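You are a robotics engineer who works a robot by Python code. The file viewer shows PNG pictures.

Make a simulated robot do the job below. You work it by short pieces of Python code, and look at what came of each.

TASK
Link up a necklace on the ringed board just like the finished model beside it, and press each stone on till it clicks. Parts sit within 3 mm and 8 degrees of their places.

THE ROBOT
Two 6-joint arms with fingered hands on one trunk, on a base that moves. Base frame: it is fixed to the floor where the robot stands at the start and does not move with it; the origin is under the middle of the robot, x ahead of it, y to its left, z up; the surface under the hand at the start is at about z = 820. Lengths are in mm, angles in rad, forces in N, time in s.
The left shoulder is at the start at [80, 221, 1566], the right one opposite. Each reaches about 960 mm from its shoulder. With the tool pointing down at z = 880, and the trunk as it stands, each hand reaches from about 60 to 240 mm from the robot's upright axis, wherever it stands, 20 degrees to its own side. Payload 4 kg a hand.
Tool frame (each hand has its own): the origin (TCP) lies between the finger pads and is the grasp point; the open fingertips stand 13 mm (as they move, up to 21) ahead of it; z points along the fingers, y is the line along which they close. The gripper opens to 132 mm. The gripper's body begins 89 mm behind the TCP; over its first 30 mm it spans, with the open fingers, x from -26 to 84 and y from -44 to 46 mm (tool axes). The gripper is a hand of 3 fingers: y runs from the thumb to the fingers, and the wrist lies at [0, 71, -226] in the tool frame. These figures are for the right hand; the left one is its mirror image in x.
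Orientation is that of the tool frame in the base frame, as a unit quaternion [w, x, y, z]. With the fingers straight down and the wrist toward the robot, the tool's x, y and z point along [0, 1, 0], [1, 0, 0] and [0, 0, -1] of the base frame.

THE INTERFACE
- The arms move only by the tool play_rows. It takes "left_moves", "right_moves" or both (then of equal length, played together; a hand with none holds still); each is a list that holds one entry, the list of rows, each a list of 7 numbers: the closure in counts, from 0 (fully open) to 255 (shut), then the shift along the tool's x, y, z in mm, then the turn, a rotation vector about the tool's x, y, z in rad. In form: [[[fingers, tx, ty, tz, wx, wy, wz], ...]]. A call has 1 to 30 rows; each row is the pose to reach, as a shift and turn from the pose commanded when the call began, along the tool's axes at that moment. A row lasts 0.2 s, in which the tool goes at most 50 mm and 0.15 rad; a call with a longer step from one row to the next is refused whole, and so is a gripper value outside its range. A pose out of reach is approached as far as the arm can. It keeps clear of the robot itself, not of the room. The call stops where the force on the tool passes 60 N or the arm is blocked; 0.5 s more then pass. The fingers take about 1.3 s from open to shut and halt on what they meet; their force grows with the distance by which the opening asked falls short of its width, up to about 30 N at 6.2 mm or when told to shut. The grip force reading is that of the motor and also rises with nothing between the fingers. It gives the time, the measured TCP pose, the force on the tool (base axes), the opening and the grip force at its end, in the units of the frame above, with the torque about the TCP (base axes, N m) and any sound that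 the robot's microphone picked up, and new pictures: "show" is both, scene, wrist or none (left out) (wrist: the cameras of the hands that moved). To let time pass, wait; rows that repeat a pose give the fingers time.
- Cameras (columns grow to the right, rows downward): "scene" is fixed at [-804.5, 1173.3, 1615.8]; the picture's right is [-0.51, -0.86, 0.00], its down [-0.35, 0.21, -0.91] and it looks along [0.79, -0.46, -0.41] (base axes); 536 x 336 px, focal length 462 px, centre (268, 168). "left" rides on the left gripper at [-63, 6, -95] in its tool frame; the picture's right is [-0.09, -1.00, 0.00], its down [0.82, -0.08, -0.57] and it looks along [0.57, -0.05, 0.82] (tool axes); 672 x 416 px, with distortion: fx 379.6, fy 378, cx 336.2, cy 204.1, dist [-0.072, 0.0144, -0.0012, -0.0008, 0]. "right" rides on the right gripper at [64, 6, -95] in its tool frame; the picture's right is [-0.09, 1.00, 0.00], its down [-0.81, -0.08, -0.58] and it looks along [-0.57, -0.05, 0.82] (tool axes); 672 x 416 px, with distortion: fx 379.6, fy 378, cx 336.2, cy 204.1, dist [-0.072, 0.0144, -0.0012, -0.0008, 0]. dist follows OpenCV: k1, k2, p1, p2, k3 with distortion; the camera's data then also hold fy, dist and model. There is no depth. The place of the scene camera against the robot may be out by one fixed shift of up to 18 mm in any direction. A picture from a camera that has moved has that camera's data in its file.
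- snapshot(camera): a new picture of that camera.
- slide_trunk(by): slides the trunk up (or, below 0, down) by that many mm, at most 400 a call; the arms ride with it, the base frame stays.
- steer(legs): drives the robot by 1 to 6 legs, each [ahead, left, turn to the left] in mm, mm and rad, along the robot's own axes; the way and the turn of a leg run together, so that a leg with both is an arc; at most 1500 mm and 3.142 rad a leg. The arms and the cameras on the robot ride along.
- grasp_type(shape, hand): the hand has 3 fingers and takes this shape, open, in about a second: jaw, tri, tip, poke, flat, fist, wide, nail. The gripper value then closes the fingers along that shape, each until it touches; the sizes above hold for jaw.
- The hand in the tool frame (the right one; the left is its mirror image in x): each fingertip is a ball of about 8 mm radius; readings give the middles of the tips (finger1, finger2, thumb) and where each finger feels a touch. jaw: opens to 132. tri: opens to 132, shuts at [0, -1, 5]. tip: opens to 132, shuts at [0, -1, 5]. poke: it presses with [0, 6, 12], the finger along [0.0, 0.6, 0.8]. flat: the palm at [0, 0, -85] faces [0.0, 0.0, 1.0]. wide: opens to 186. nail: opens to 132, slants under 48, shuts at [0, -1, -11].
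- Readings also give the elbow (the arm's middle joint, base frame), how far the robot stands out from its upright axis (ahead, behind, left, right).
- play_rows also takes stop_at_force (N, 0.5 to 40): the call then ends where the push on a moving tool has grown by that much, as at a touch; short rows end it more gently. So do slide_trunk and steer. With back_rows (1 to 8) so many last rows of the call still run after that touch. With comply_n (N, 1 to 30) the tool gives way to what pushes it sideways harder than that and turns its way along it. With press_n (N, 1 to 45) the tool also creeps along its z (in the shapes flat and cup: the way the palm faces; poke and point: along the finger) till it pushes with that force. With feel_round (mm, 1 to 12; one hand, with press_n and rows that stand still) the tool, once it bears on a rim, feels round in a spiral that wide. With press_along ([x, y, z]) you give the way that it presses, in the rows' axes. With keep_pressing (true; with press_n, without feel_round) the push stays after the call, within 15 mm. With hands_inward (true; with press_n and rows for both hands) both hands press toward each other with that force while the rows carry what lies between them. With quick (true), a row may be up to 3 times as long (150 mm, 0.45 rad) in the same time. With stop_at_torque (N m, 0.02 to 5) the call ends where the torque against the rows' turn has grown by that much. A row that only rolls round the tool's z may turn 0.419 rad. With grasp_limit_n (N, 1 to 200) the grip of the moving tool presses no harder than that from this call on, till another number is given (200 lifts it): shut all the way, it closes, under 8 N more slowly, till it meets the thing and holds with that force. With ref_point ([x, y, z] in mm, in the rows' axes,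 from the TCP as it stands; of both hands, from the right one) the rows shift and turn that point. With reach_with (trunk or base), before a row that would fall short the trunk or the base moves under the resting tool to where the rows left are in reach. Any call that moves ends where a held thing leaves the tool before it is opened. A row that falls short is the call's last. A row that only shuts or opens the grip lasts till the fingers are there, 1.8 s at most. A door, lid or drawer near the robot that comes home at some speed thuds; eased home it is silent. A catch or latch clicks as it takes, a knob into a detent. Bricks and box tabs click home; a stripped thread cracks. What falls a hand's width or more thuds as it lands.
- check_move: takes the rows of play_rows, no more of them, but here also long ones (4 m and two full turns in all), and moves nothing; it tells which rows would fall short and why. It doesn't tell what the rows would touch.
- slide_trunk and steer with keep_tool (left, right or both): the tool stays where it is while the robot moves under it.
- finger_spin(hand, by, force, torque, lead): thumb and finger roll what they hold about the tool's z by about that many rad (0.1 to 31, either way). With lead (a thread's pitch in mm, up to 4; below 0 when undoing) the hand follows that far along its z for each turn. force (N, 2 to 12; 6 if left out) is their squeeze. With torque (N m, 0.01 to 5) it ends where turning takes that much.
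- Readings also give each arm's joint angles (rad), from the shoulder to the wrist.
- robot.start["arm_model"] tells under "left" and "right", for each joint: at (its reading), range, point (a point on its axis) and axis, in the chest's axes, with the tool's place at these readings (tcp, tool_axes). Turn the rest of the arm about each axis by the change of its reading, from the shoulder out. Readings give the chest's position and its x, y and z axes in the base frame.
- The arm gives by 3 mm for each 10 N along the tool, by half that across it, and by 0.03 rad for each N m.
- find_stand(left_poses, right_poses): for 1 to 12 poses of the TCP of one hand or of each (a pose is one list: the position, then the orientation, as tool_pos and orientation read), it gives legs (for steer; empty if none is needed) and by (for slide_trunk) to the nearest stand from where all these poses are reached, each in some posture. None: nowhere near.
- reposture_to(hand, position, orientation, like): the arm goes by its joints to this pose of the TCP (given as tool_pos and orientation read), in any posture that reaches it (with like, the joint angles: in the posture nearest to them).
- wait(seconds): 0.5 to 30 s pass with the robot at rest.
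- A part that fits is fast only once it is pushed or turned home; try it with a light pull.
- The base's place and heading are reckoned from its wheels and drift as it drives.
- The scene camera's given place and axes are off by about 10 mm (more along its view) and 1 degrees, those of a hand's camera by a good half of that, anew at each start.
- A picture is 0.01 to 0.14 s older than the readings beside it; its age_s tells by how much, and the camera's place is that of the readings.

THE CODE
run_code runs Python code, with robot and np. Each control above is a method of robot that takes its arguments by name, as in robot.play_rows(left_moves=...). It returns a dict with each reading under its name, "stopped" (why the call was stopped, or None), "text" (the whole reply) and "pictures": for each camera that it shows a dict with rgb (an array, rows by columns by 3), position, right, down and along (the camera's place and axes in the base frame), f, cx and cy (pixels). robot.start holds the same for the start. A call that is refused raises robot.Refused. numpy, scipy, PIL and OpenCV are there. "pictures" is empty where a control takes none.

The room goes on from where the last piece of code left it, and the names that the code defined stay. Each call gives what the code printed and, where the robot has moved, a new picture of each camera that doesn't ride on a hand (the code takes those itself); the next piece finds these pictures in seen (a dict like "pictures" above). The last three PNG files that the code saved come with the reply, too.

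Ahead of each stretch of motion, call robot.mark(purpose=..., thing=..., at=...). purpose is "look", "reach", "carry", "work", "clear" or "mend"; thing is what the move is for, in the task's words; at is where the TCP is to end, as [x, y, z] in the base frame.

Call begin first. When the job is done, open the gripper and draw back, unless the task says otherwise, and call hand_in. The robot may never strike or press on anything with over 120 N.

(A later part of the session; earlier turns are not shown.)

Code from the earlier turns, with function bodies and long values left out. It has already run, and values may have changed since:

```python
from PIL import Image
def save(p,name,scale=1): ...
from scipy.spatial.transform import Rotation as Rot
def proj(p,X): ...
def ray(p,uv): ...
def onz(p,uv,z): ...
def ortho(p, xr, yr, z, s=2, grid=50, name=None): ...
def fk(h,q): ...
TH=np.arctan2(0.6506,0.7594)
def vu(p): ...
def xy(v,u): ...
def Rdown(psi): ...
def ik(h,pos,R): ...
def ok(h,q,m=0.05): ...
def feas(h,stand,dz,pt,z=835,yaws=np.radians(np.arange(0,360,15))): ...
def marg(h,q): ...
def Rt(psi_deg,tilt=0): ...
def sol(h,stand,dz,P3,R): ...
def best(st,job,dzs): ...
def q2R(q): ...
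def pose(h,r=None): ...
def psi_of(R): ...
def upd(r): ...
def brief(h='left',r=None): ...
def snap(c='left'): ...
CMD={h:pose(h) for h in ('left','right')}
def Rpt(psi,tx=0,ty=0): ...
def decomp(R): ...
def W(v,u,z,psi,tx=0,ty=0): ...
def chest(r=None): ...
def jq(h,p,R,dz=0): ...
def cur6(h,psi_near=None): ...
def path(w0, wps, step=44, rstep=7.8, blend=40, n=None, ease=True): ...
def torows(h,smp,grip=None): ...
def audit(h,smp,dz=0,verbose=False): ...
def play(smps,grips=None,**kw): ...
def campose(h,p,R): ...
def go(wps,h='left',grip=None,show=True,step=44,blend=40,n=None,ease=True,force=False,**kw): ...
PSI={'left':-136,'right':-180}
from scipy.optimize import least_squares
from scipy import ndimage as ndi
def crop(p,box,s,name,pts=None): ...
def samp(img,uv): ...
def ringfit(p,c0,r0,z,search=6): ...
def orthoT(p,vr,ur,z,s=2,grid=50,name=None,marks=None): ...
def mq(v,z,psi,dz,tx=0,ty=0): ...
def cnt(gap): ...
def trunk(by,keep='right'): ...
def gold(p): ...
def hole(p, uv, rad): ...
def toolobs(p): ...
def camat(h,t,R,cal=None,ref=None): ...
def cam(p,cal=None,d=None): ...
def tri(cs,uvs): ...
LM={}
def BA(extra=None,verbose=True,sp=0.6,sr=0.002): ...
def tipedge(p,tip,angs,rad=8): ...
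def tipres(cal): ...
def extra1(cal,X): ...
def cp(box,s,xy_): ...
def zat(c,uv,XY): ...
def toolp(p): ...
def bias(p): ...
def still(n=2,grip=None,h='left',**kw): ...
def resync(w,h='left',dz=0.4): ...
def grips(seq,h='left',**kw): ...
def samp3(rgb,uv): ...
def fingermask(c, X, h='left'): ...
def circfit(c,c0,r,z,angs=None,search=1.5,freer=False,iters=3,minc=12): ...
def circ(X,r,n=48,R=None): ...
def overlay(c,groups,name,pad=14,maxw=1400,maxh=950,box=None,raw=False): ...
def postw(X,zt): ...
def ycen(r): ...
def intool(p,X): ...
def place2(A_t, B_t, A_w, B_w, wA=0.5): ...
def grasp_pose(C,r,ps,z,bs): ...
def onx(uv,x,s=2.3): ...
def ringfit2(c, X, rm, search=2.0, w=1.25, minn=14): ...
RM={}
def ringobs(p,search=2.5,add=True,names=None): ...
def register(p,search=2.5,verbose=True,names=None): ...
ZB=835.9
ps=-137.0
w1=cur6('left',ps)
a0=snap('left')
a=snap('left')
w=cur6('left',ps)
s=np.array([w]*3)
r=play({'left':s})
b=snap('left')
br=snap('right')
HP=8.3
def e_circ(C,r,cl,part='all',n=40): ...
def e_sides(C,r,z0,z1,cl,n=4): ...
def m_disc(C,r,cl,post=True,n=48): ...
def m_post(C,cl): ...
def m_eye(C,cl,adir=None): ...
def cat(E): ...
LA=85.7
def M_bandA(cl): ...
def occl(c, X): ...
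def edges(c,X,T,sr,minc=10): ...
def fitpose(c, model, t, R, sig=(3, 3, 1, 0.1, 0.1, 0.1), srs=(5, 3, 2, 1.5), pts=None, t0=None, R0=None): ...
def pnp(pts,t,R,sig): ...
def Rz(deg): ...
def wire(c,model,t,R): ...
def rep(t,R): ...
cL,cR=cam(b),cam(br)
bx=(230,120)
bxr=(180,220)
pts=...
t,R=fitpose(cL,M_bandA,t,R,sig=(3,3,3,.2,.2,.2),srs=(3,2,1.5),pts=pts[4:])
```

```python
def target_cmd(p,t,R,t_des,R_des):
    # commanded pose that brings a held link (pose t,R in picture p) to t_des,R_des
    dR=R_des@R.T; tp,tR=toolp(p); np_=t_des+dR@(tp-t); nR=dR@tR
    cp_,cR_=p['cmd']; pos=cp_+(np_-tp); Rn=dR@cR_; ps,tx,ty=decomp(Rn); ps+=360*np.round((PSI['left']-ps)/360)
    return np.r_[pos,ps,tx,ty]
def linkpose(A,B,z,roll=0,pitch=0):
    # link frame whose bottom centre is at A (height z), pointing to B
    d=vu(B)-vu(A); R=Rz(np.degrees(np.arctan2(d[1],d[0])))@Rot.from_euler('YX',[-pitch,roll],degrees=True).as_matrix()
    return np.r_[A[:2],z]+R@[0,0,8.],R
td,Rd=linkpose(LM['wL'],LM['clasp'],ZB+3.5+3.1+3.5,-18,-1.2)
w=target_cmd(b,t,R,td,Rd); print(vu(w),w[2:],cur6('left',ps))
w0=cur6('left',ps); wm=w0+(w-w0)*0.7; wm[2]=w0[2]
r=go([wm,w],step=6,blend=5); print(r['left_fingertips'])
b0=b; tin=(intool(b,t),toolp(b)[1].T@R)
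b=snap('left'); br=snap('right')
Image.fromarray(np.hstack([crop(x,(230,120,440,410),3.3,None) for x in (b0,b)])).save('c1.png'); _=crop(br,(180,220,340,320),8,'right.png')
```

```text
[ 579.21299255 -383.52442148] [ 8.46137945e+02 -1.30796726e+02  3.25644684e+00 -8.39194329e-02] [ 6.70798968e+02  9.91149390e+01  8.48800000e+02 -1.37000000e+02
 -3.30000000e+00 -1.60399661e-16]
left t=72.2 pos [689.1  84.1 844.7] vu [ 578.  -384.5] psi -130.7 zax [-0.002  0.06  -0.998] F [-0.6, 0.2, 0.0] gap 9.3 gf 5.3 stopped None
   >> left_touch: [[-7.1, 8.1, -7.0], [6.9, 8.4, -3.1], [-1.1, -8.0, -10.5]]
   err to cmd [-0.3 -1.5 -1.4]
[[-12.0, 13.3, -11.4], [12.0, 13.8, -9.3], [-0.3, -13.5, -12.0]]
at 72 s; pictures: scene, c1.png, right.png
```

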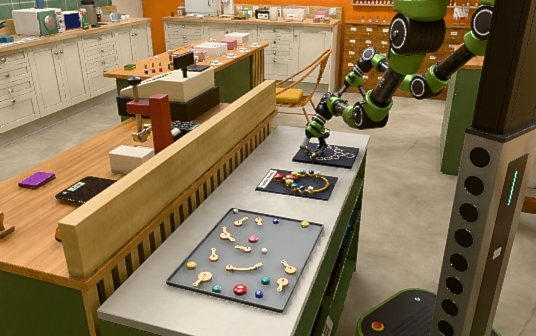

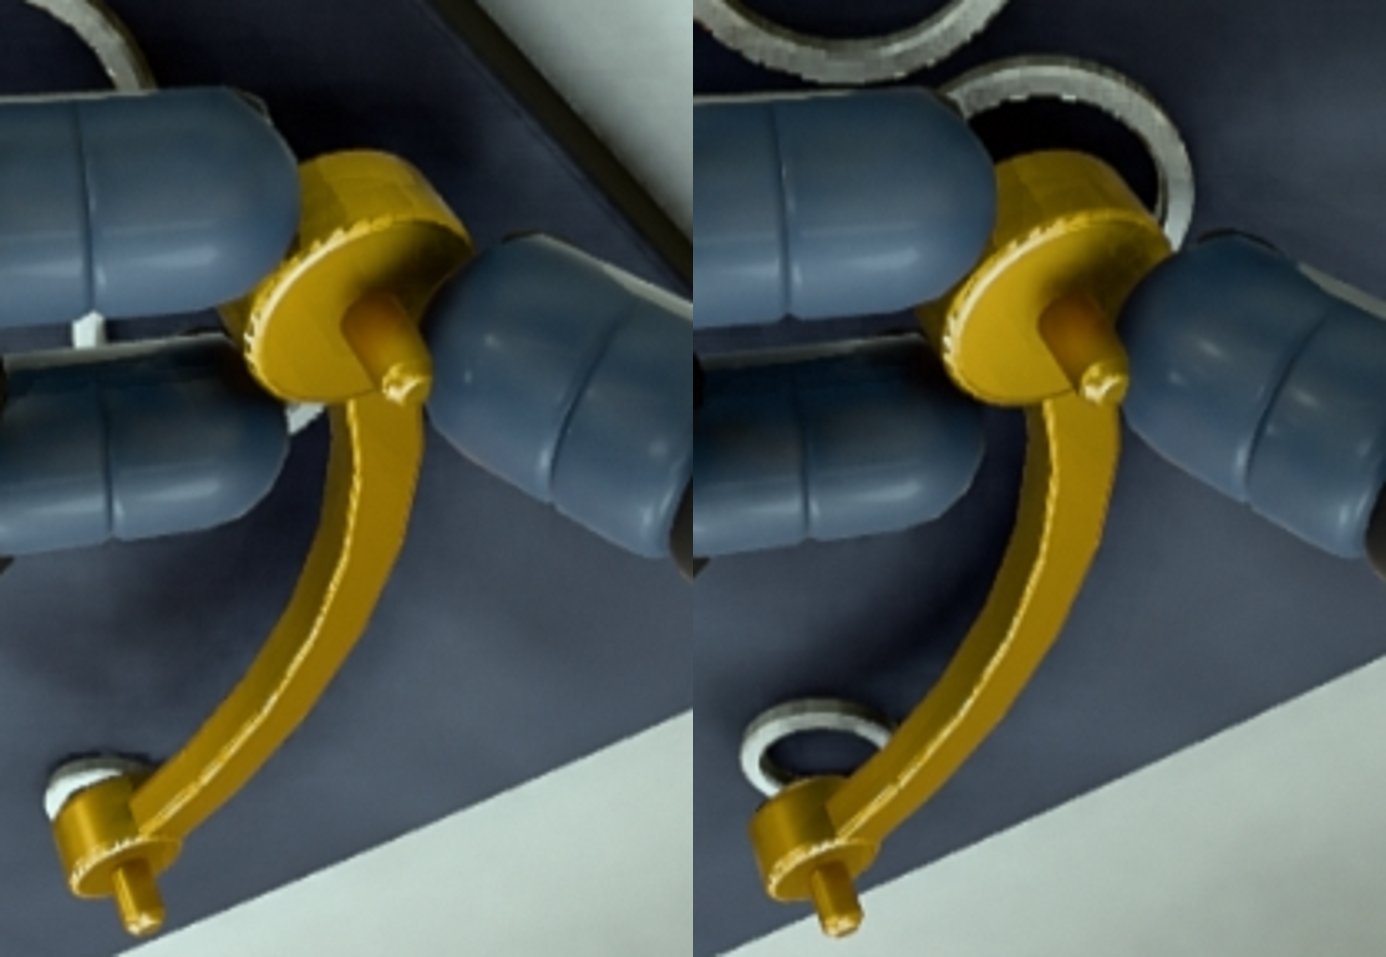

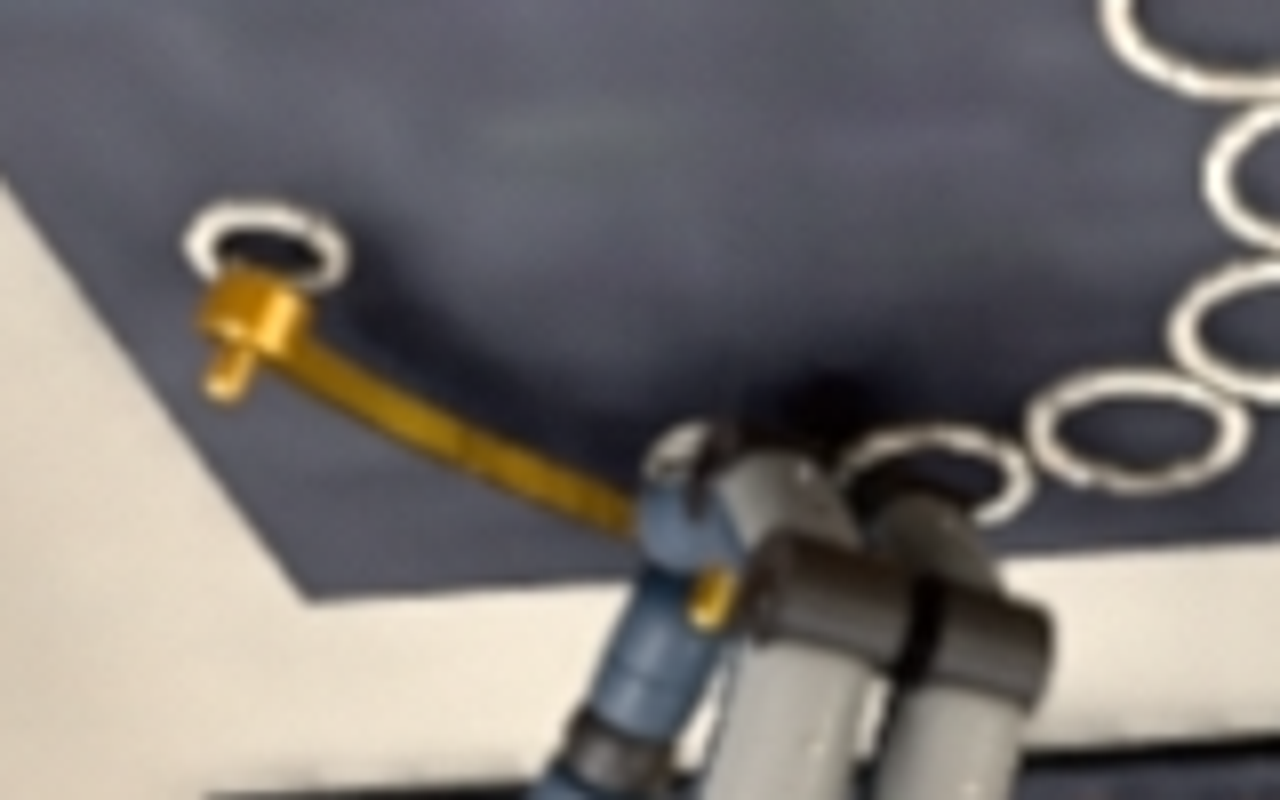

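```python
import inspect
def ringfit2(c,X,rm,search=2.0,minn=14):
    g=c['rgb'].astype(float); white=g.min(2); an=np.linspace(0,2*np.pi,90,endpoint=False); U=np.stack([np.cos(an),np.sin(an),0*an],1); z=X[2]
    vis=~occl(c,np.asarray(X)+U*rm)
    if vis.sum()<minn: return None
    ds=np.arange(-search,search+.01,0.4); D=np.stack(np.meshgrid(ds,ds),-1).reshape(-1,2)
    sc=samp(white,proj(c,np.c_[D+X[:2],np.full(len(D),z)][:,None]+U[vis]*rm)).mean(1); c0=X[:2]+D[sc.argmax()]
    for it in range(3):
        rs=np.arange(-3.2,3.21,0.08); uv=proj(c,np.r_[c0,z]+U[:,None]*(rm+rs)[None,:,None]); v=samp(white,uv)
        ins=(uv[...,0].min(1)>1)&(uv[...,0].max(1)<670)&(uv[...,1].min(1)>1)&(uv[...,1].max(1)<414)&vis
        mid=v[:,np.abs(rs)<0.5].mean(1); Q=[];Wd=[]
        for j in np.where(ins&(mid>75))[0]:
            th=mid[j]*0.72; k0=len(rs)//2; k=k0
            if v[j,k0]<th: continue
            while k<len(rs)-1 and v[j,k]>th: k+=1
            m=k0
            while m>0 and v[j,m]>th: m-=1
            if k==len(rs)-1 or m==0: continue
            ro=rs[k]-0.08*(th-v[j,k])/(v[j,k-1]-v[j,k]); ri=rs[m]+0.08*(th-v[j,m])/(v[j,m+1]-v[j,m])
            if c['src']['cam']=='left' and not 1.7<ro-ri<3.3: continue
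            Q.append(c0+U[j,:2]*(rm+(ro+ri)/2)); Wd.append(ro-ri)
        if len(Q)<minn: return None
        Q=np.array(Q); Wd=np.array(Wd); good=np.abs(Wd-np.median(Wd))<0.45; Q=Q[good]
        if len(Q)<minn: return None
        f=least_squares(lambda x:np.r_[np.linalg.norm(Q-x[:2],axis=1)-x[2],(x[2]-rm)*1.5],[*c0,rm],loss='soft_l1',f_scale=0.1); c0=f.x[:2]
    u=(Q-c0)/np.linalg.norm(Q-c0,axis=1)[:,None]; spread=np.linalg.eigvalsh(np.cov(u.T))[0]
    return c0,f.x[2],np.std(f.fun),len(Q),np.median(Wd),spread
register(b); register(br); cL,cR=cam(b),cam(br)
tp,tR=toolp(b); t=tp+tR@tin[0]; R=tR@tin[1]; rep(t,R)
pts=[(cL,[0,0,HP],cp(bx,3.3,(1101-693,385)),0.7),(cL,[0,0,0],cp(bx,3.3,(1068-693,312)),1.5),(cL,[LA,0,HP],cp(bx,3.3,(842-693,923)),0.7),(cL,[LA,0,0],cp(bx,3.3,(824-693,870)),1.0),
     (cR,[0,0,HP],cp(bxr,8,(706,612)),0.7),(cR,[LA,0,HP],cp(bxr,8,(223,387)),0.7)]
t,R=pnp(pts,t,R,(10,10,10,1,1,1)); rep(t,R)
t,R=fitpose(cL,M_bandA,t,R,sig=(3,3,3,.2,.2,.2),srs=(4,3,2,1.5),pts=pts[2:]); rep(t,R)
for nm,x,k in (('disc',0,'wL'),('far',LA,'clasp')):
    X=t+R@[x,0,-8]; print(nm,'bottom centre - ring',vu(X-LM[k]).round(2),'z over board %.1f'%(X[2]-ZB))
rw=lambda ks:np.vstack([circ(LM[k],RM[k]+d,40) for k in ks for d in (-1.1,1.1)])
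overlay(cL,[wire(cL,M_bandA,t,R),rw(['wL'])],'c1.png',box=(260,120,410,260));overlay(cL,[wire(cL,M_bandA,t,R),rw(['clasp'])],'c2.png',box=(225,315,325,416))
```

```text
reg 46 ['tL', 'bL', 'clasp'] d [-0.06  0.28 -0.23] [ 0.0001  0.     -0.0005] res 0.12
reg 47 ['pend', 'cen', 'yL', 'tL', 'yR', 'tR', 'bR', 'wR', 'clasp'] d [-0.08 -0.02  0.08] [-0.0001  0.0003 -0.0004] res 0.43
   pose vu [ 577.8  -383.56] z 852.83 dir -54.50 pitch(up+) -1.1 roll(left up+) -17.8
   pnp res [ 0.3 -0.1 -1.  -0.2 -0.4  2.   0.4 -3.3 -0.9  0.2 -0.8  0.6]
   pose vu [ 577.64 -383.12] z 853.12 dir -54.35 pitch(up+) -0.8 roll(left up+) -17.1
   fit: n 77/152 med 0.36 px sd [0.335 0.123 0.446 0.013 0.005 0.002]
   pose vu [ 577.26 -382.87] z 854.11 dir -54.31 pitch(up+) -0.9 roll(left up+) -21.3
disc bottom centre - ring [-1.43 -0.91] z over board 10.8
far bottom centre - ring [-1.47 -0.74] z over board 9.4
c1.png box (260, 120, 410, 260) scale 6
c2.png box (225, 315, 325, 416) scale 9
at 72 s; pictures: c1.png, c2.png
```

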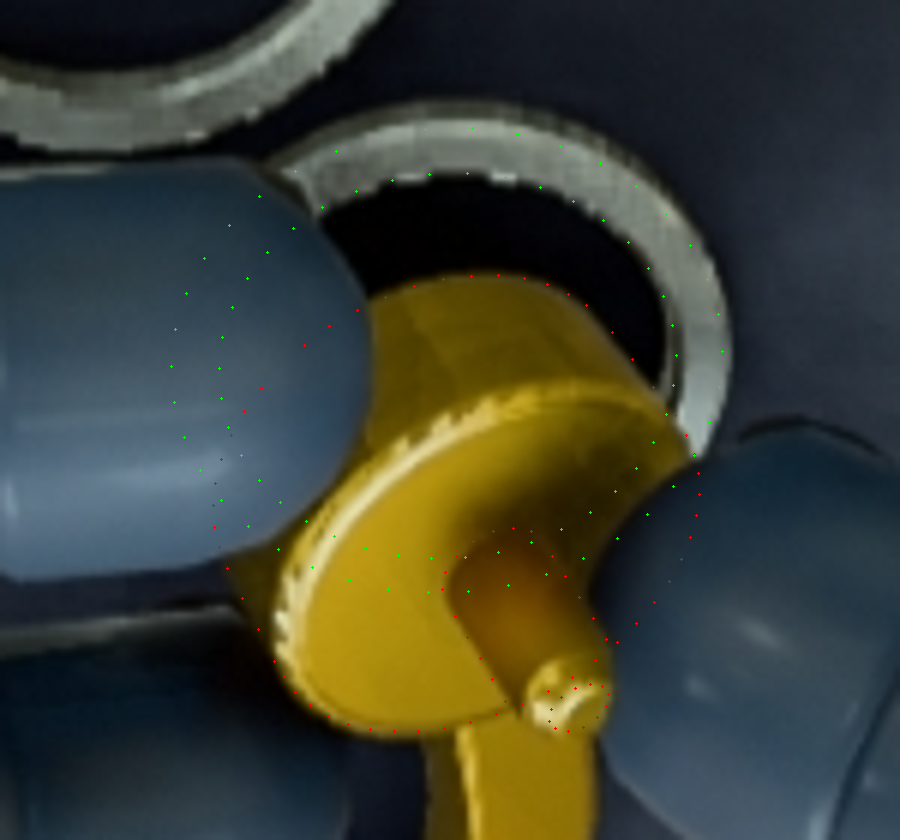

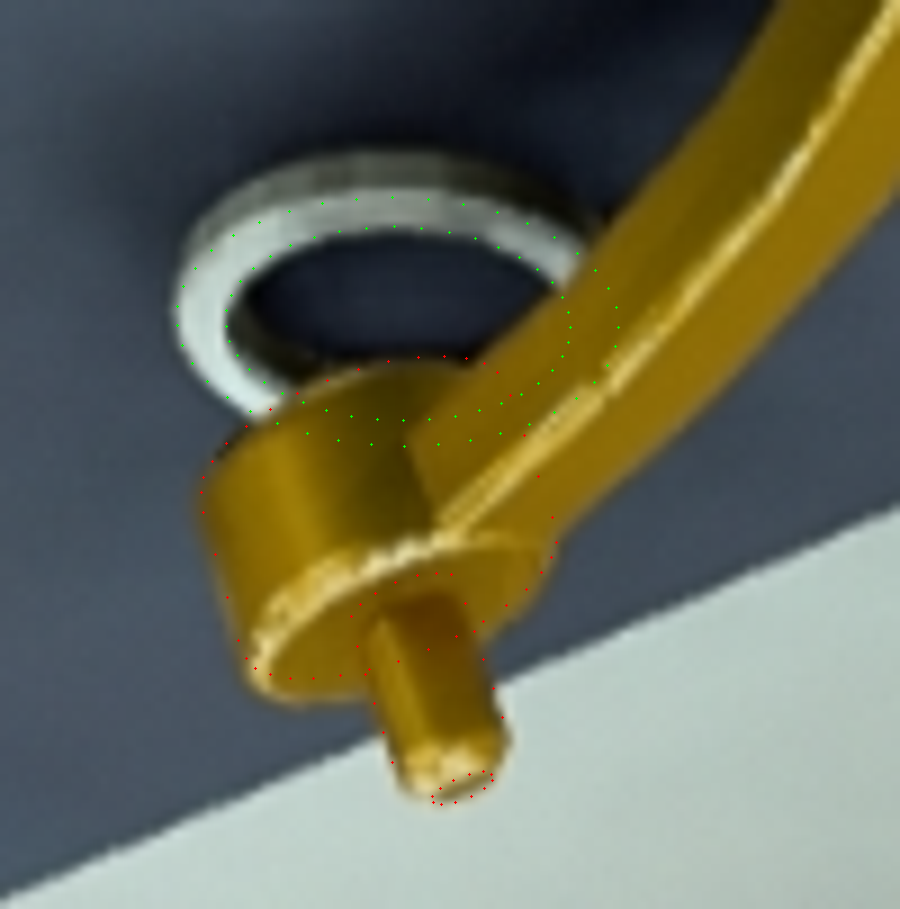

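```python
w1=cur6('left',-131); w1[:2]+=xy(1.3,0.8)
s=np.array([w1]*8); s[:,2]-=[0.8,2,3.1,4.1,5,5.8,6.5,7.1]
r=play({'left':s},stop_at_force=1.5); resync(w1,dz=1.2); brief(); print(r['left_fingertips'])
b1=snap('left'); br=snap('right')
Image.fromarray(np.hstack([crop(x,(230,120,440,410),3.3,None) for x in (b,b1)])).save('c1.png'); _=crop(br,(180,220,340,320),8,'right.png')
```

```text
left t=74.5 pos [689.7  85.3 838.8] vu [ 579.3 -383.9] psi -130.7 zax [-0.002  0.058 -0.998] F [-0.2, -0.2, 0.1] gap 9.1 gf 3.1 stopped stopped in row 8 (left hand): the force on the tool changed by as much as was asked; the commanded pose now lies on the row's line, as far along as the tool got
   >> left_touch: [[-6.8, 8.6, -7.0], [6.5, 7.5, -3.5], [-1.0, -8.5, -10.4]]
[[-12.0, 13.3, -11.4], [12.5, 12.8, -10.8], [-0.3, -13.5, -12.0]]
at 75 s; pictures: scene, c1.png, right.png
```

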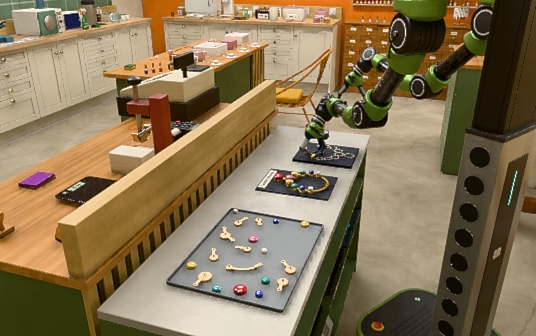

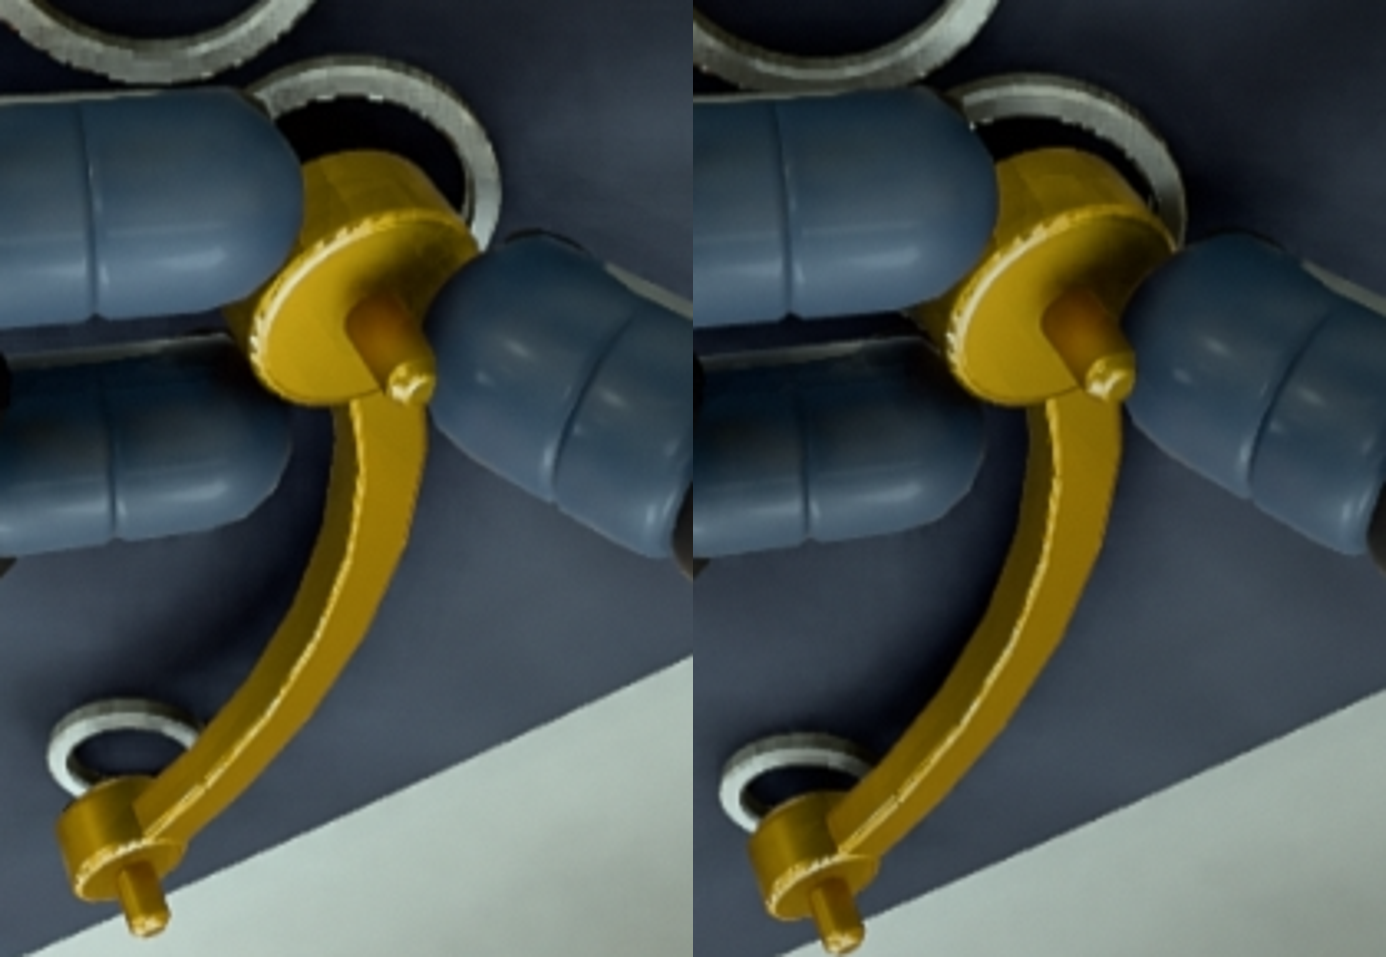

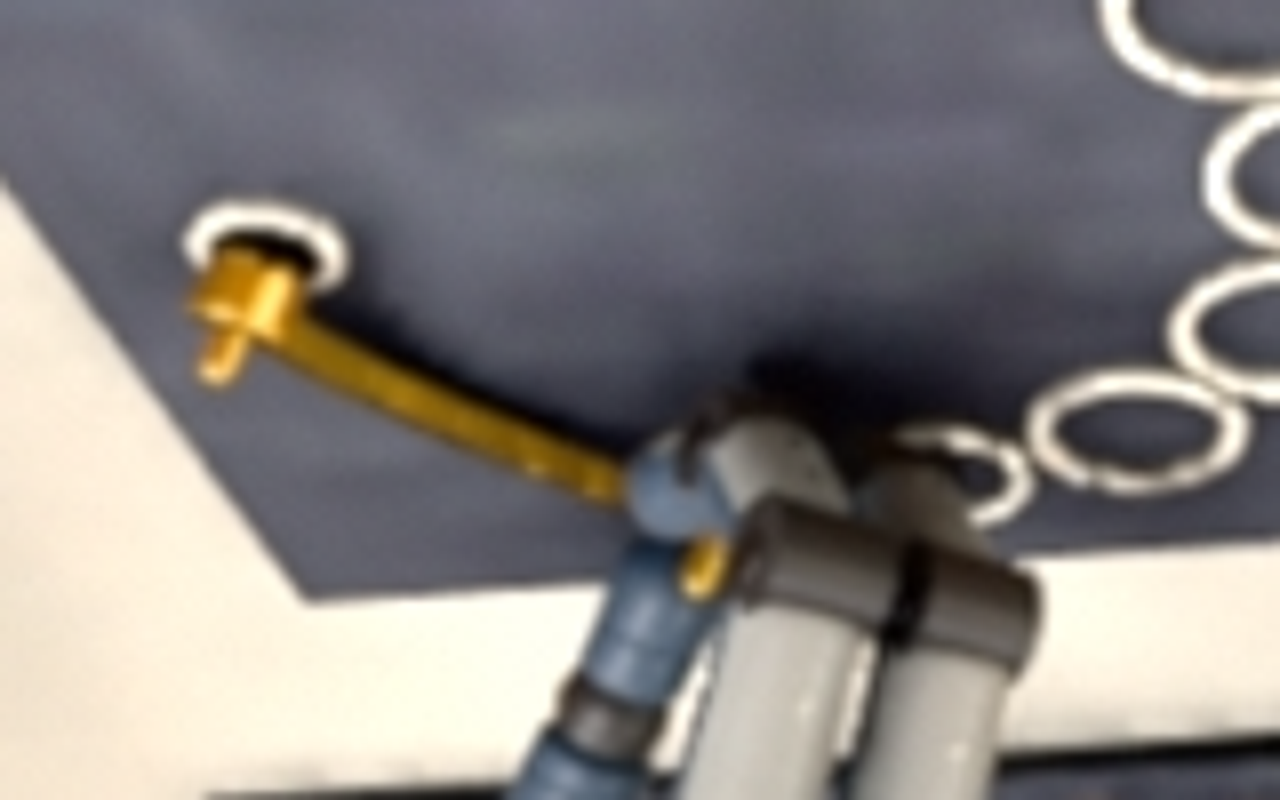

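```python
tin=(intool(b,t),toolp(b)[1].T@R)
register(b1); register(br); cL,cR=cam(b1),cam(br)
tp,tR=toolp(b1); t=tp+tR@tin[0]; R=tR@tin[1]; rep(t,R)
HP=7.8
pts=[(cL,[0,0,HP],cp(bx,3.3,(1107-693,383)),0.7),(cL,[0,0,0],cp(bx,3.3,(1072-693,311)),1.5),(cL,[LA,0,HP],cp(bx,3.3,(844-693,941)),0.7),(cL,[LA,0,0],cp(bx,3.3,(824-693,888)),1.0),
     (cR,[0,0,HP],cp(bxr,8,(699,581)),0.7),(cR,[LA,0,HP],cp(bxr,8,(214,371)),0.7)]
t,R=pnp(pts,t,R,(10,10,10,1,1,1)); rep(t,R)
t,R=fitpose(cL,M_bandA,t,R,sig=(3,3,3,.2,.2,.2),srs=(4,3,2,1.5),pts=pts[2:]); rep(t,R)
for nm,x,k in (('disc',0,'wL'),('far',LA,'clasp')):
    X=t+R@[x,0,-8]; print(nm,'bottom centre - ring',vu(X-LM[k]).round(2),'z over board %.1f'%(X[2]-ZB))
overlay(cL,[wire(cL,M_bandA,t,R),rw(['wL'])],'c1.png',box=(260,120,410,260));overlay(cL,[wire(cL,M_bandA,t,R),rw(['clasp'])],'c2.png',box=(225,315,325,416))
overlay(cR,[wire(cR,M_bandA,t,R),rw(['clasp'])],'c3.png',box=(190,230,290,310))
```

```text
reg 48 ['tL', 'bL', 'clasp'] d [-0.08  0.62 -0.15] [-0.     -0.0003 -0.0004] res 0.46
reg 49 ['pend', 'cen', 'yL', 'tL', 'yR', 'tR', 'bR', 'wR', 'clasp'] d [-0.07 -0.01  0.07] [-0.      0.0004 -0.0003] res 0.43
   pose vu [ 579.1  -382.38] z 848.28 dir -54.30 pitch(up+) -0.8 roll(left up+) -21.4
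   pnp res [ 0.3 -0.4 -1.   0.6 -0.3  1.5  0.4 -2.4 -0.9  0.3 -0.2  0.3]
   pose vu [ 579.43 -382.29] z 848.01 dir -54.33 pitch(up+) 0.6 roll(left up+) -19.3
   fit: n 74/151 med 0.37 px sd [0.337 0.099 0.443 0.013 0.005 0.002]
   pose vu [ 579.42 -382.17] z 848.05 dir -54.50 pitch(up+) 0.6 roll(left up+) -22.1
disc bottom centre - ring [ 0.76 -0.42] z over board 4.7
far bottom centre - ring [ 0.5  -0.42] z over board 5.7
c1.png box (260, 120, 410, 260) scale 6
c2.png box (225, 315, 325, 416) scale 9
c3.png box (190, 230, 290, 310) scale 10
at 75 s; pictures: c1.png, c2.png, c3.png
```

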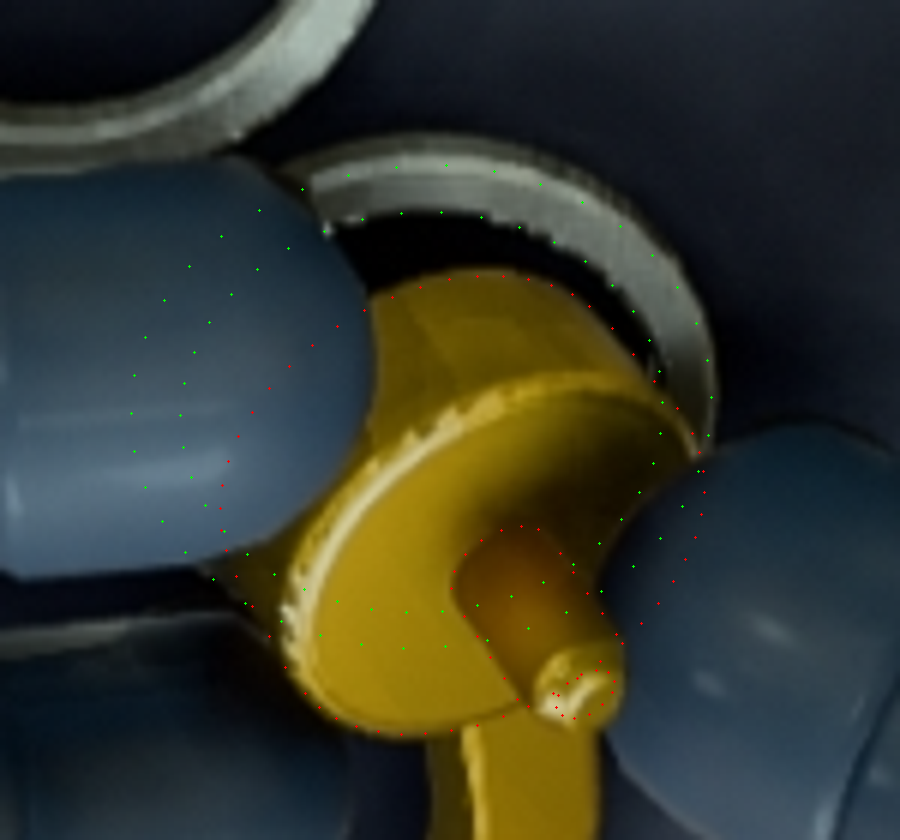

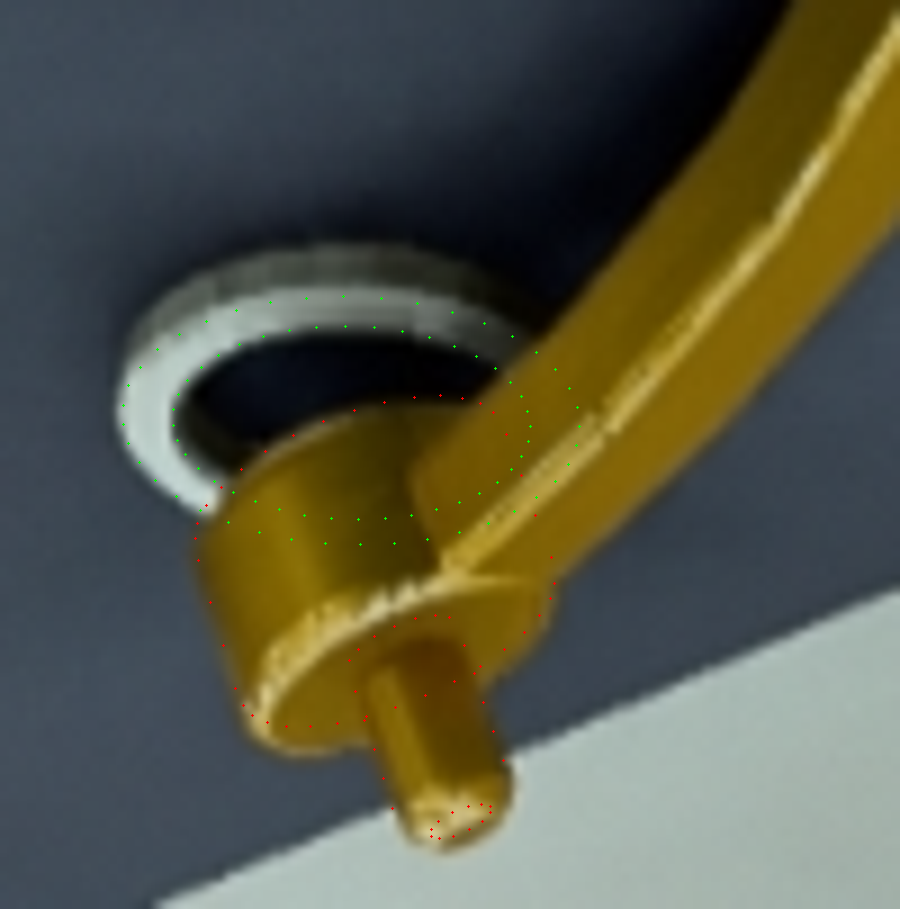

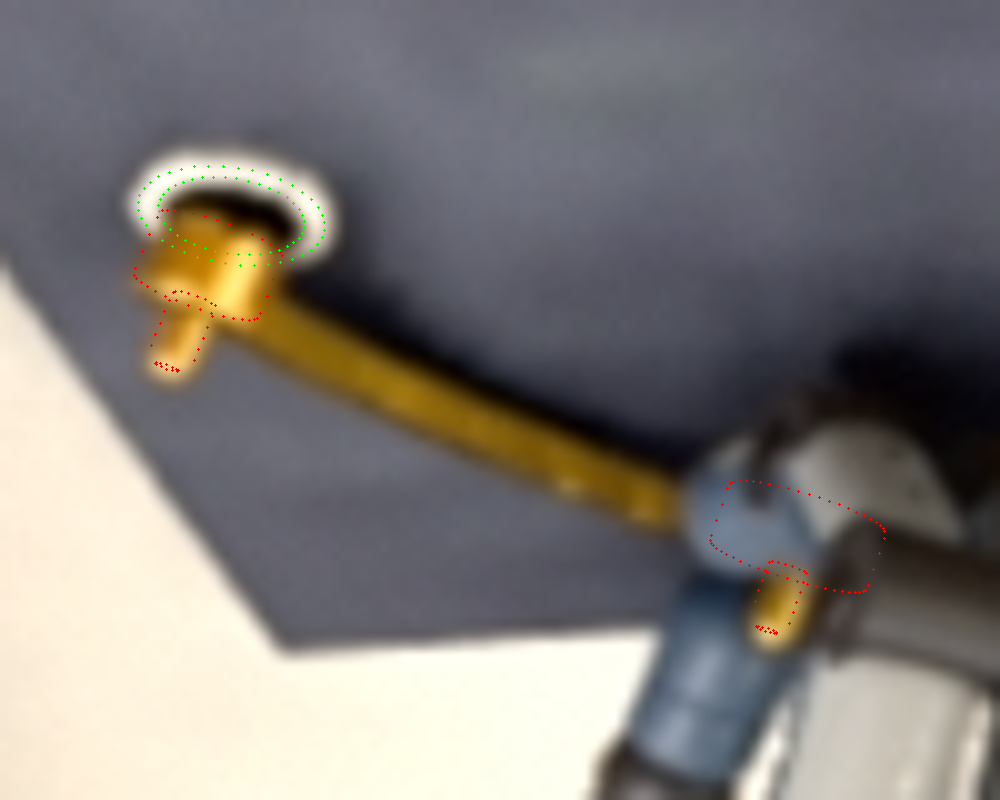

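```python
w1=cur6('left',-131); w1[:2]+=xy(-0.75,0.25)
r=play({'left':np.array([w1])})
robot.mark(purpose='clear',thing='band with the clasp post',at=[*w1[:2].round(),870])
r=grips([cnt(13),cnt(18),cnt(27)],grasp_limit_n=20); brief(); print(r['left_fingertips'])
b2=snap('left'); br=snap('right')
Image.fromarray(np.hstack([crop(x,(230,120,440,410),3.3,None) for x in (b1,b2)])).save('c1.png'); _=crop(br,(180,220,340,320),8,'right.png')
```

```text
left t=76.4 pos [689.1  86.1 839. ] vu [ 579.3 -383. ] psi -130.7 zax [-0.002  0.058 -0.998] F [-0.6, -0.5, 0.6] gap 26.2 gf 0.1 stopped None
[[-11.5, 20.7, -11.3], [11.3, 22.0, -9.9], [0.4, -23.1, -11.9]]
at 76 s; pictures: scene, c1.png, right.png
```

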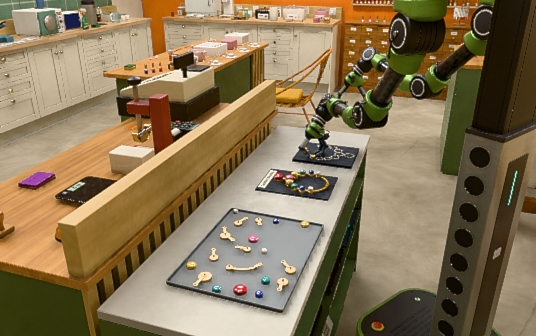

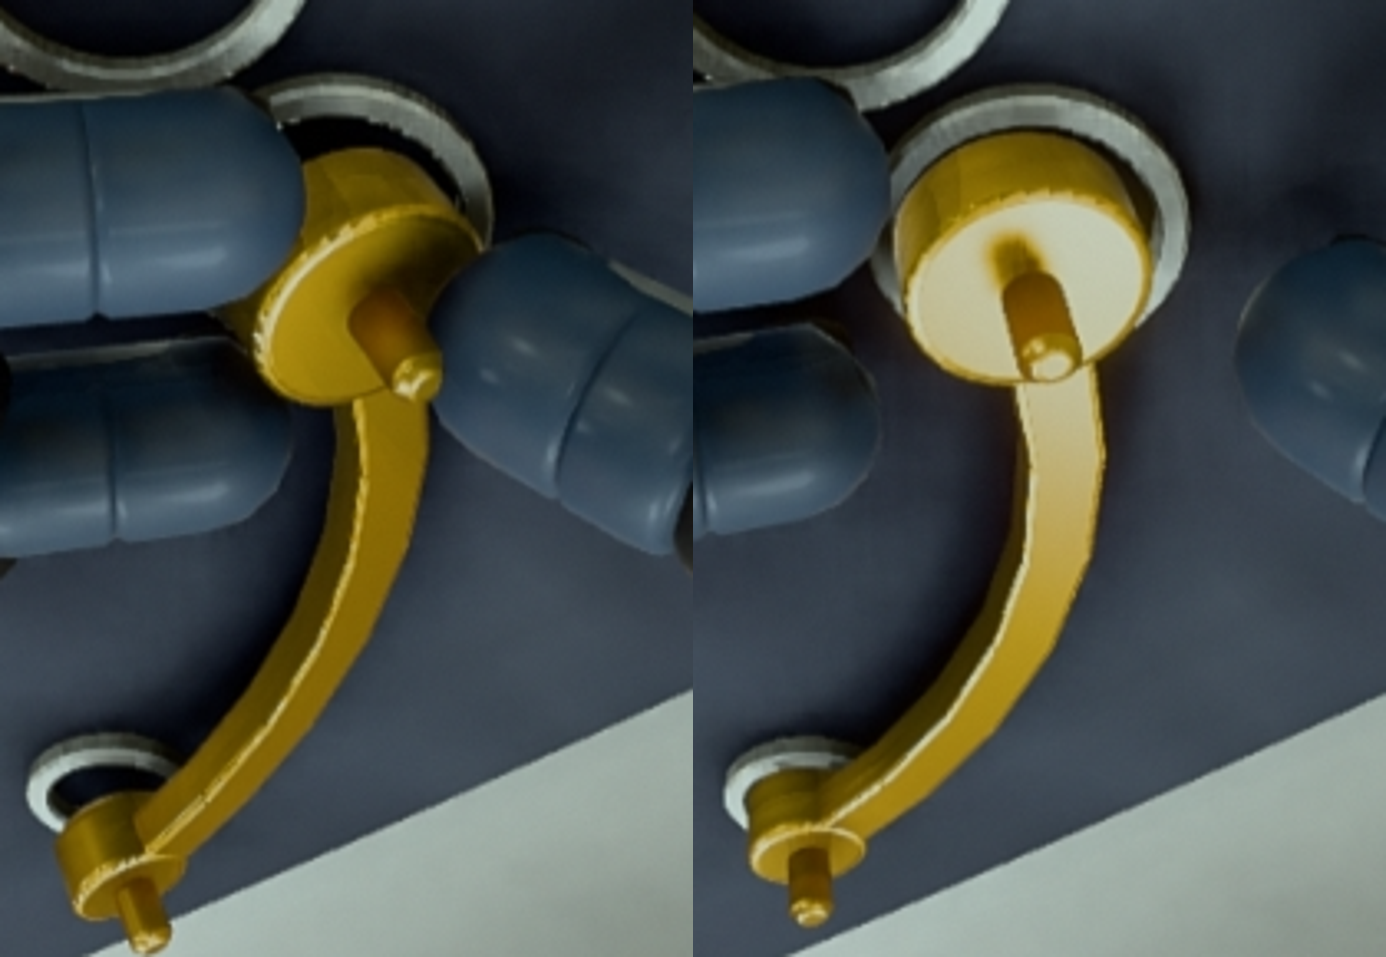

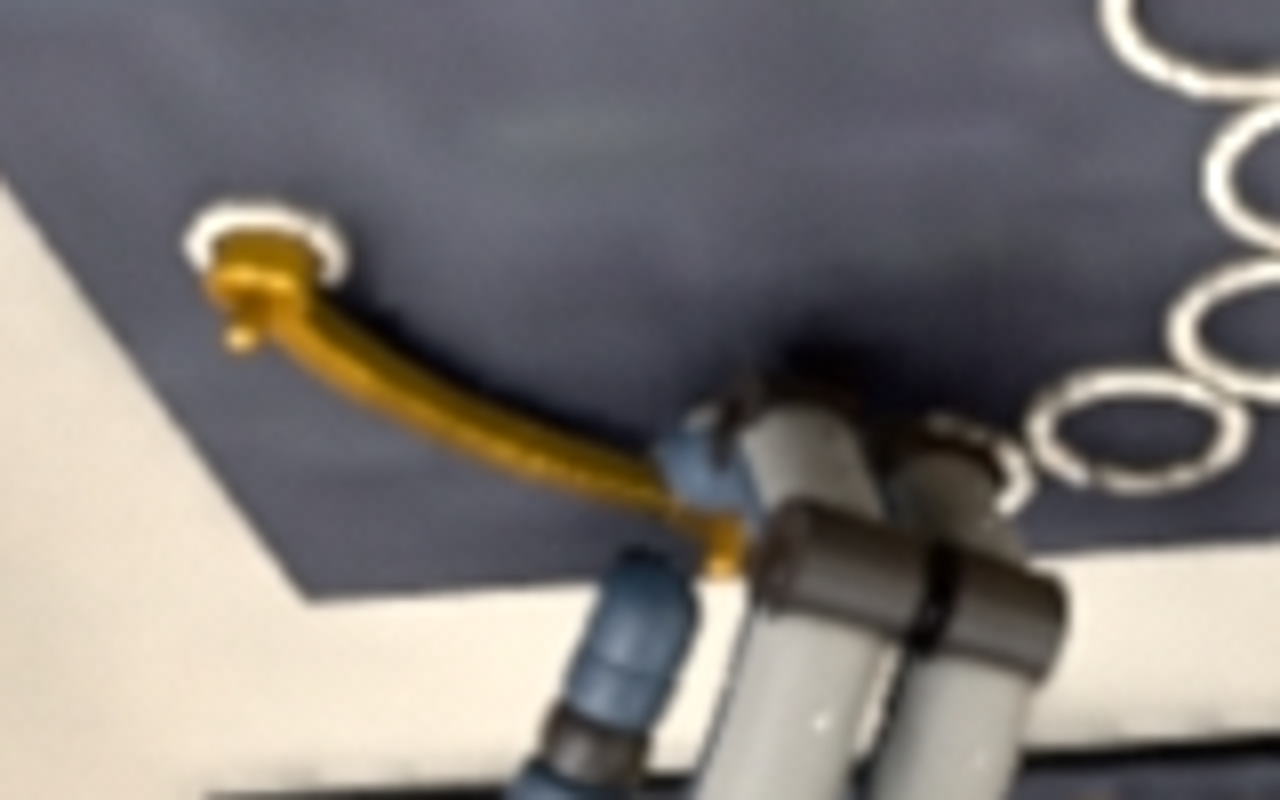

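```python
TD=8.5; HP=7.7
def m_disc(C,r,cl,post=True,n=48,bottom=True):
    E=[e_circ([*C,-0.45],r-0.08,cl,'far',n),e_sides(C,r,-(TD-1 if bottom else 4),-1,cl)]
    if bottom: E.append(e_circ([*C,-TD+0.4],r-0.08,cl,'near',n))
    else: E.append(e_circ([*C,-0.7],r-0.03,cl,'near',n))
    if post: E+=m_post(C,cl)
    return E
def m_post(C,cl): return [e_sides(C,2.4,1.0,5.8,cl,5),e_circ([*C,0],2.4,cl,'near',16),e_circ([*C,HP],1.3,cl,'all',12)]
def M_bandA_in(cl): return cat(m_disc([0,0],10,cl,bottom=False)+m_disc([LA,0],7,cl,n=32,bottom=False))
register(b2); register(br); cL,cR=cam(b2),cam(br)
pts=[(cL,[0,0,HP],cp(bx,3.3,(1049-693,364)),0.7),(cL,[0,0,0],cp(bx,3.3,(1031-693,296)),1.5),(cL,[LA,0,HP],cp(bx,3.3,(811-693,913)),0.7),(cL,[LA,0,0],cp(bx,3.3,(808-693,858)),1.0),
     (cR,[0,0,HP],cp(bxr,8,(721,566)),0.7),(cR,[LA,0,HP],cp(bxr,8,(240,340)),0.7)]
t,R=pnp(pts,t,R,(10,10,10,1,1,1)); rep(t,R)
t,R=fitpose(cL,M_bandA_in,t,R,sig=(3,3,3,.2,.2,.2),srs=(3,2,1.5),pts=pts[2:]); rep(t,R)
for nm,x,k in (('disc',0,'wL'),('far',LA,'clasp')):
    X=t+R@[x,0,-TD]; print(nm,'bottom centre - ring',vu(X-LM[k]).round(2),'z over board %.1f'%(X[2]-ZB))
overlay(cL,[wire(cL,M_bandA_in,t,R),rw(['wL'])],'c1.png',box=(260,120,410,260));overlay(cL,[wire(cL,M_bandA_in,t,R),rw(['clasp'])],'c2.png',box=(225,315,325,416))
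```

```text
reg 50 ['tL', 'bL', 'wL'] d [ 0.15 -0.33  0.51] [ 0.0002 -0.0003  0.0001] res 1.15
reg 51 ['pend', 'cen', 'yL', 'yR', 'tR', 'bR', 'wR'] d [-0.04  0.    0.09] [ 0.0001  0.0002 -0.0002] res 0.45
   pnp res [-0.1 -0.2 -0.   0.3 -0.   1.1 -0.  -1.9 -0.5  0.1 -0.2  0.4]
   pose vu [ 576.41 -383.88] z 846.64 dir -54.04 pitch(up+) -0.7 roll(left up+) -7.6
   fit: n 112/153 med 0.40 px sd [0.37  0.069 0.496 0.01  0.005 0.001]
   pose vu [ 577.96 -384.69] z 844.60 dir -54.35 pitch(up+) 0.6 roll(left up+) -7.9
disc bottom centre - ring [ 0.81 -1.89] z over board 0.3
far bottom centre - ring [ 0.73 -1.75] z over board 1.2
c1.png box (260, 120, 410, 260) scale 6
c2.png box (225, 315, 325, 416) scale 9
at 76 s; pictures: c1.png, c2.png
```

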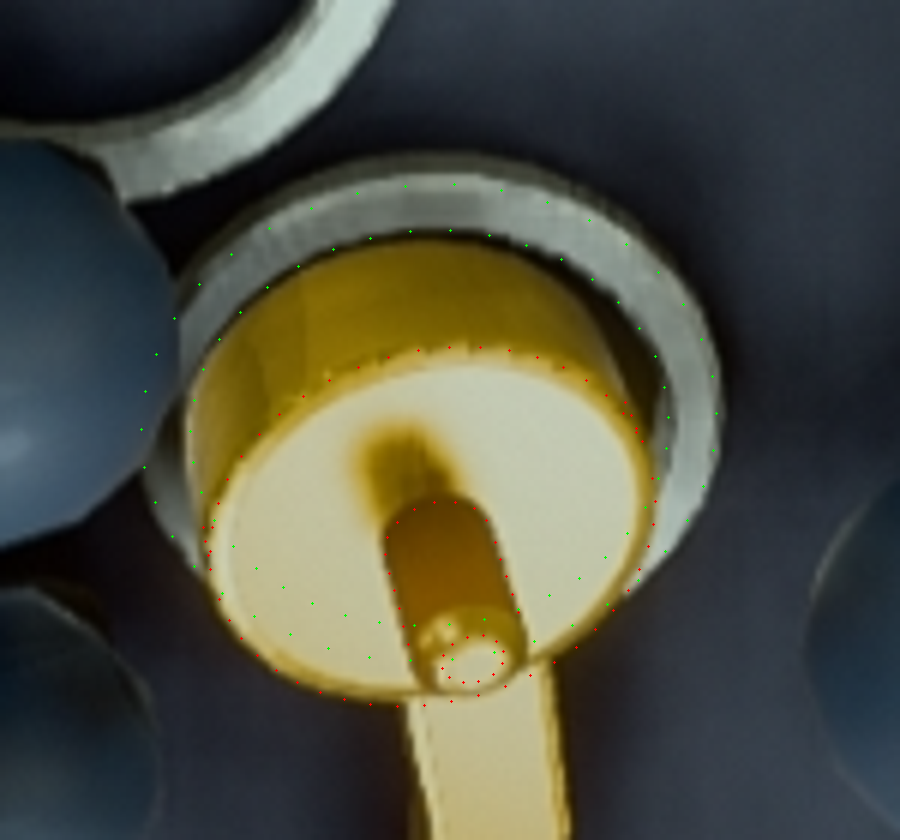

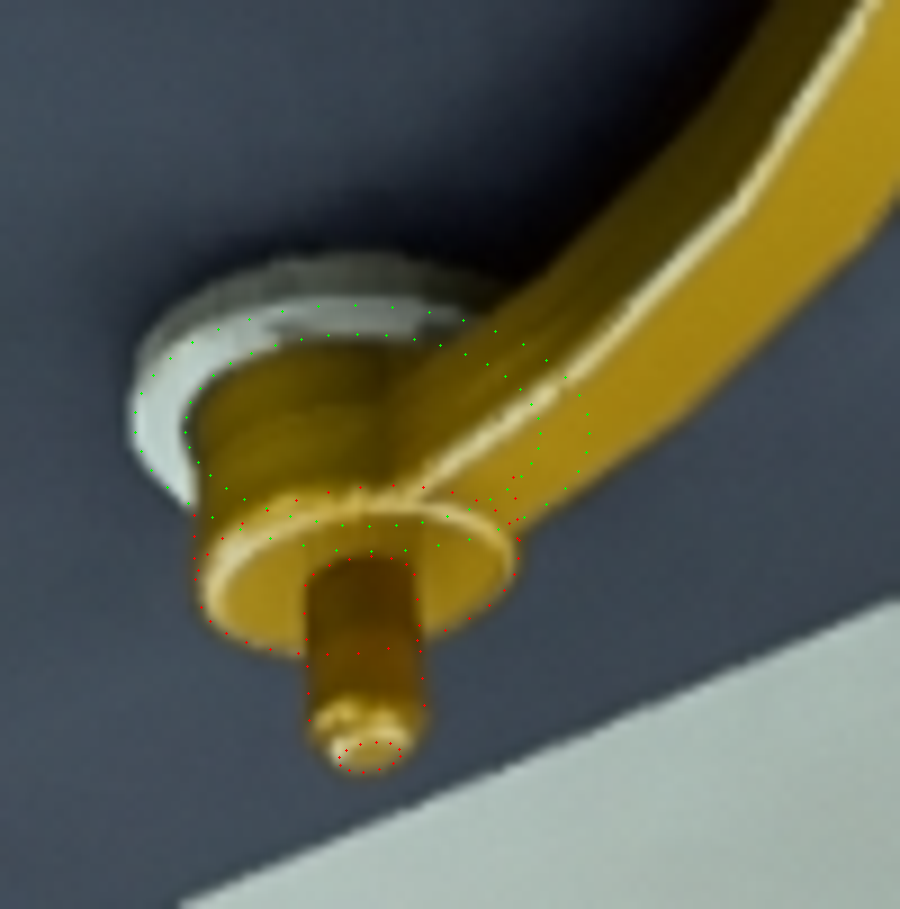

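```python
Dt=intool(b2,[*xy(576.5,-383.9),846.5]); print(Dt, b2['tips'])
p0,R0=CMD['left']; w0=cur6('left',-131)
dy=-(21.4-(Dt[1]+13.2))-1.6; d=Rpt(w0[3])@np.array([Dt[0],dy,0]); print(d)
robot.mark(purpose='work',thing='band with the clasp post',at=(p0+d).round().tolist())
s=np.array([w0]*5); s[:,:3]+=np.outer([0.35,0.62,0.8,0.92,1],d); s[:,2]+=0.4
r=play({'left':s},stop_at_force=3); brief()
b3=snap('left'); br=snap('right')
Image.fromarray(np.hstack([crop(x,(230,120,440,410),3.3,None) for x in (b2,b3)])).save('c1.png'); _=crop(br,(180,220,340,320),8,'right.png')
```

```text
[-1.25148125  1.46617959 -7.95045643] [[-11.5  20.7 -11.3]
 [ 11.3  22.   -9.9]
 [  0.4 -23.1 -11.9]]
[-1.22105828  8.33833224  0.        ]
left t=77.6 pos [688.6  92.9 838.5] vu [ 583.4 -377.5] psi -130.7 zax [-0.002  0.058 -0.998] F [-0.2, 0.2, 0.3] gap 27.0 gf 0.0 stopped None
   >> left_touch: [[-6.2, 17.3, -3.3], -, -]
at 78 s; pictures: scene, c1.png, right.png
```

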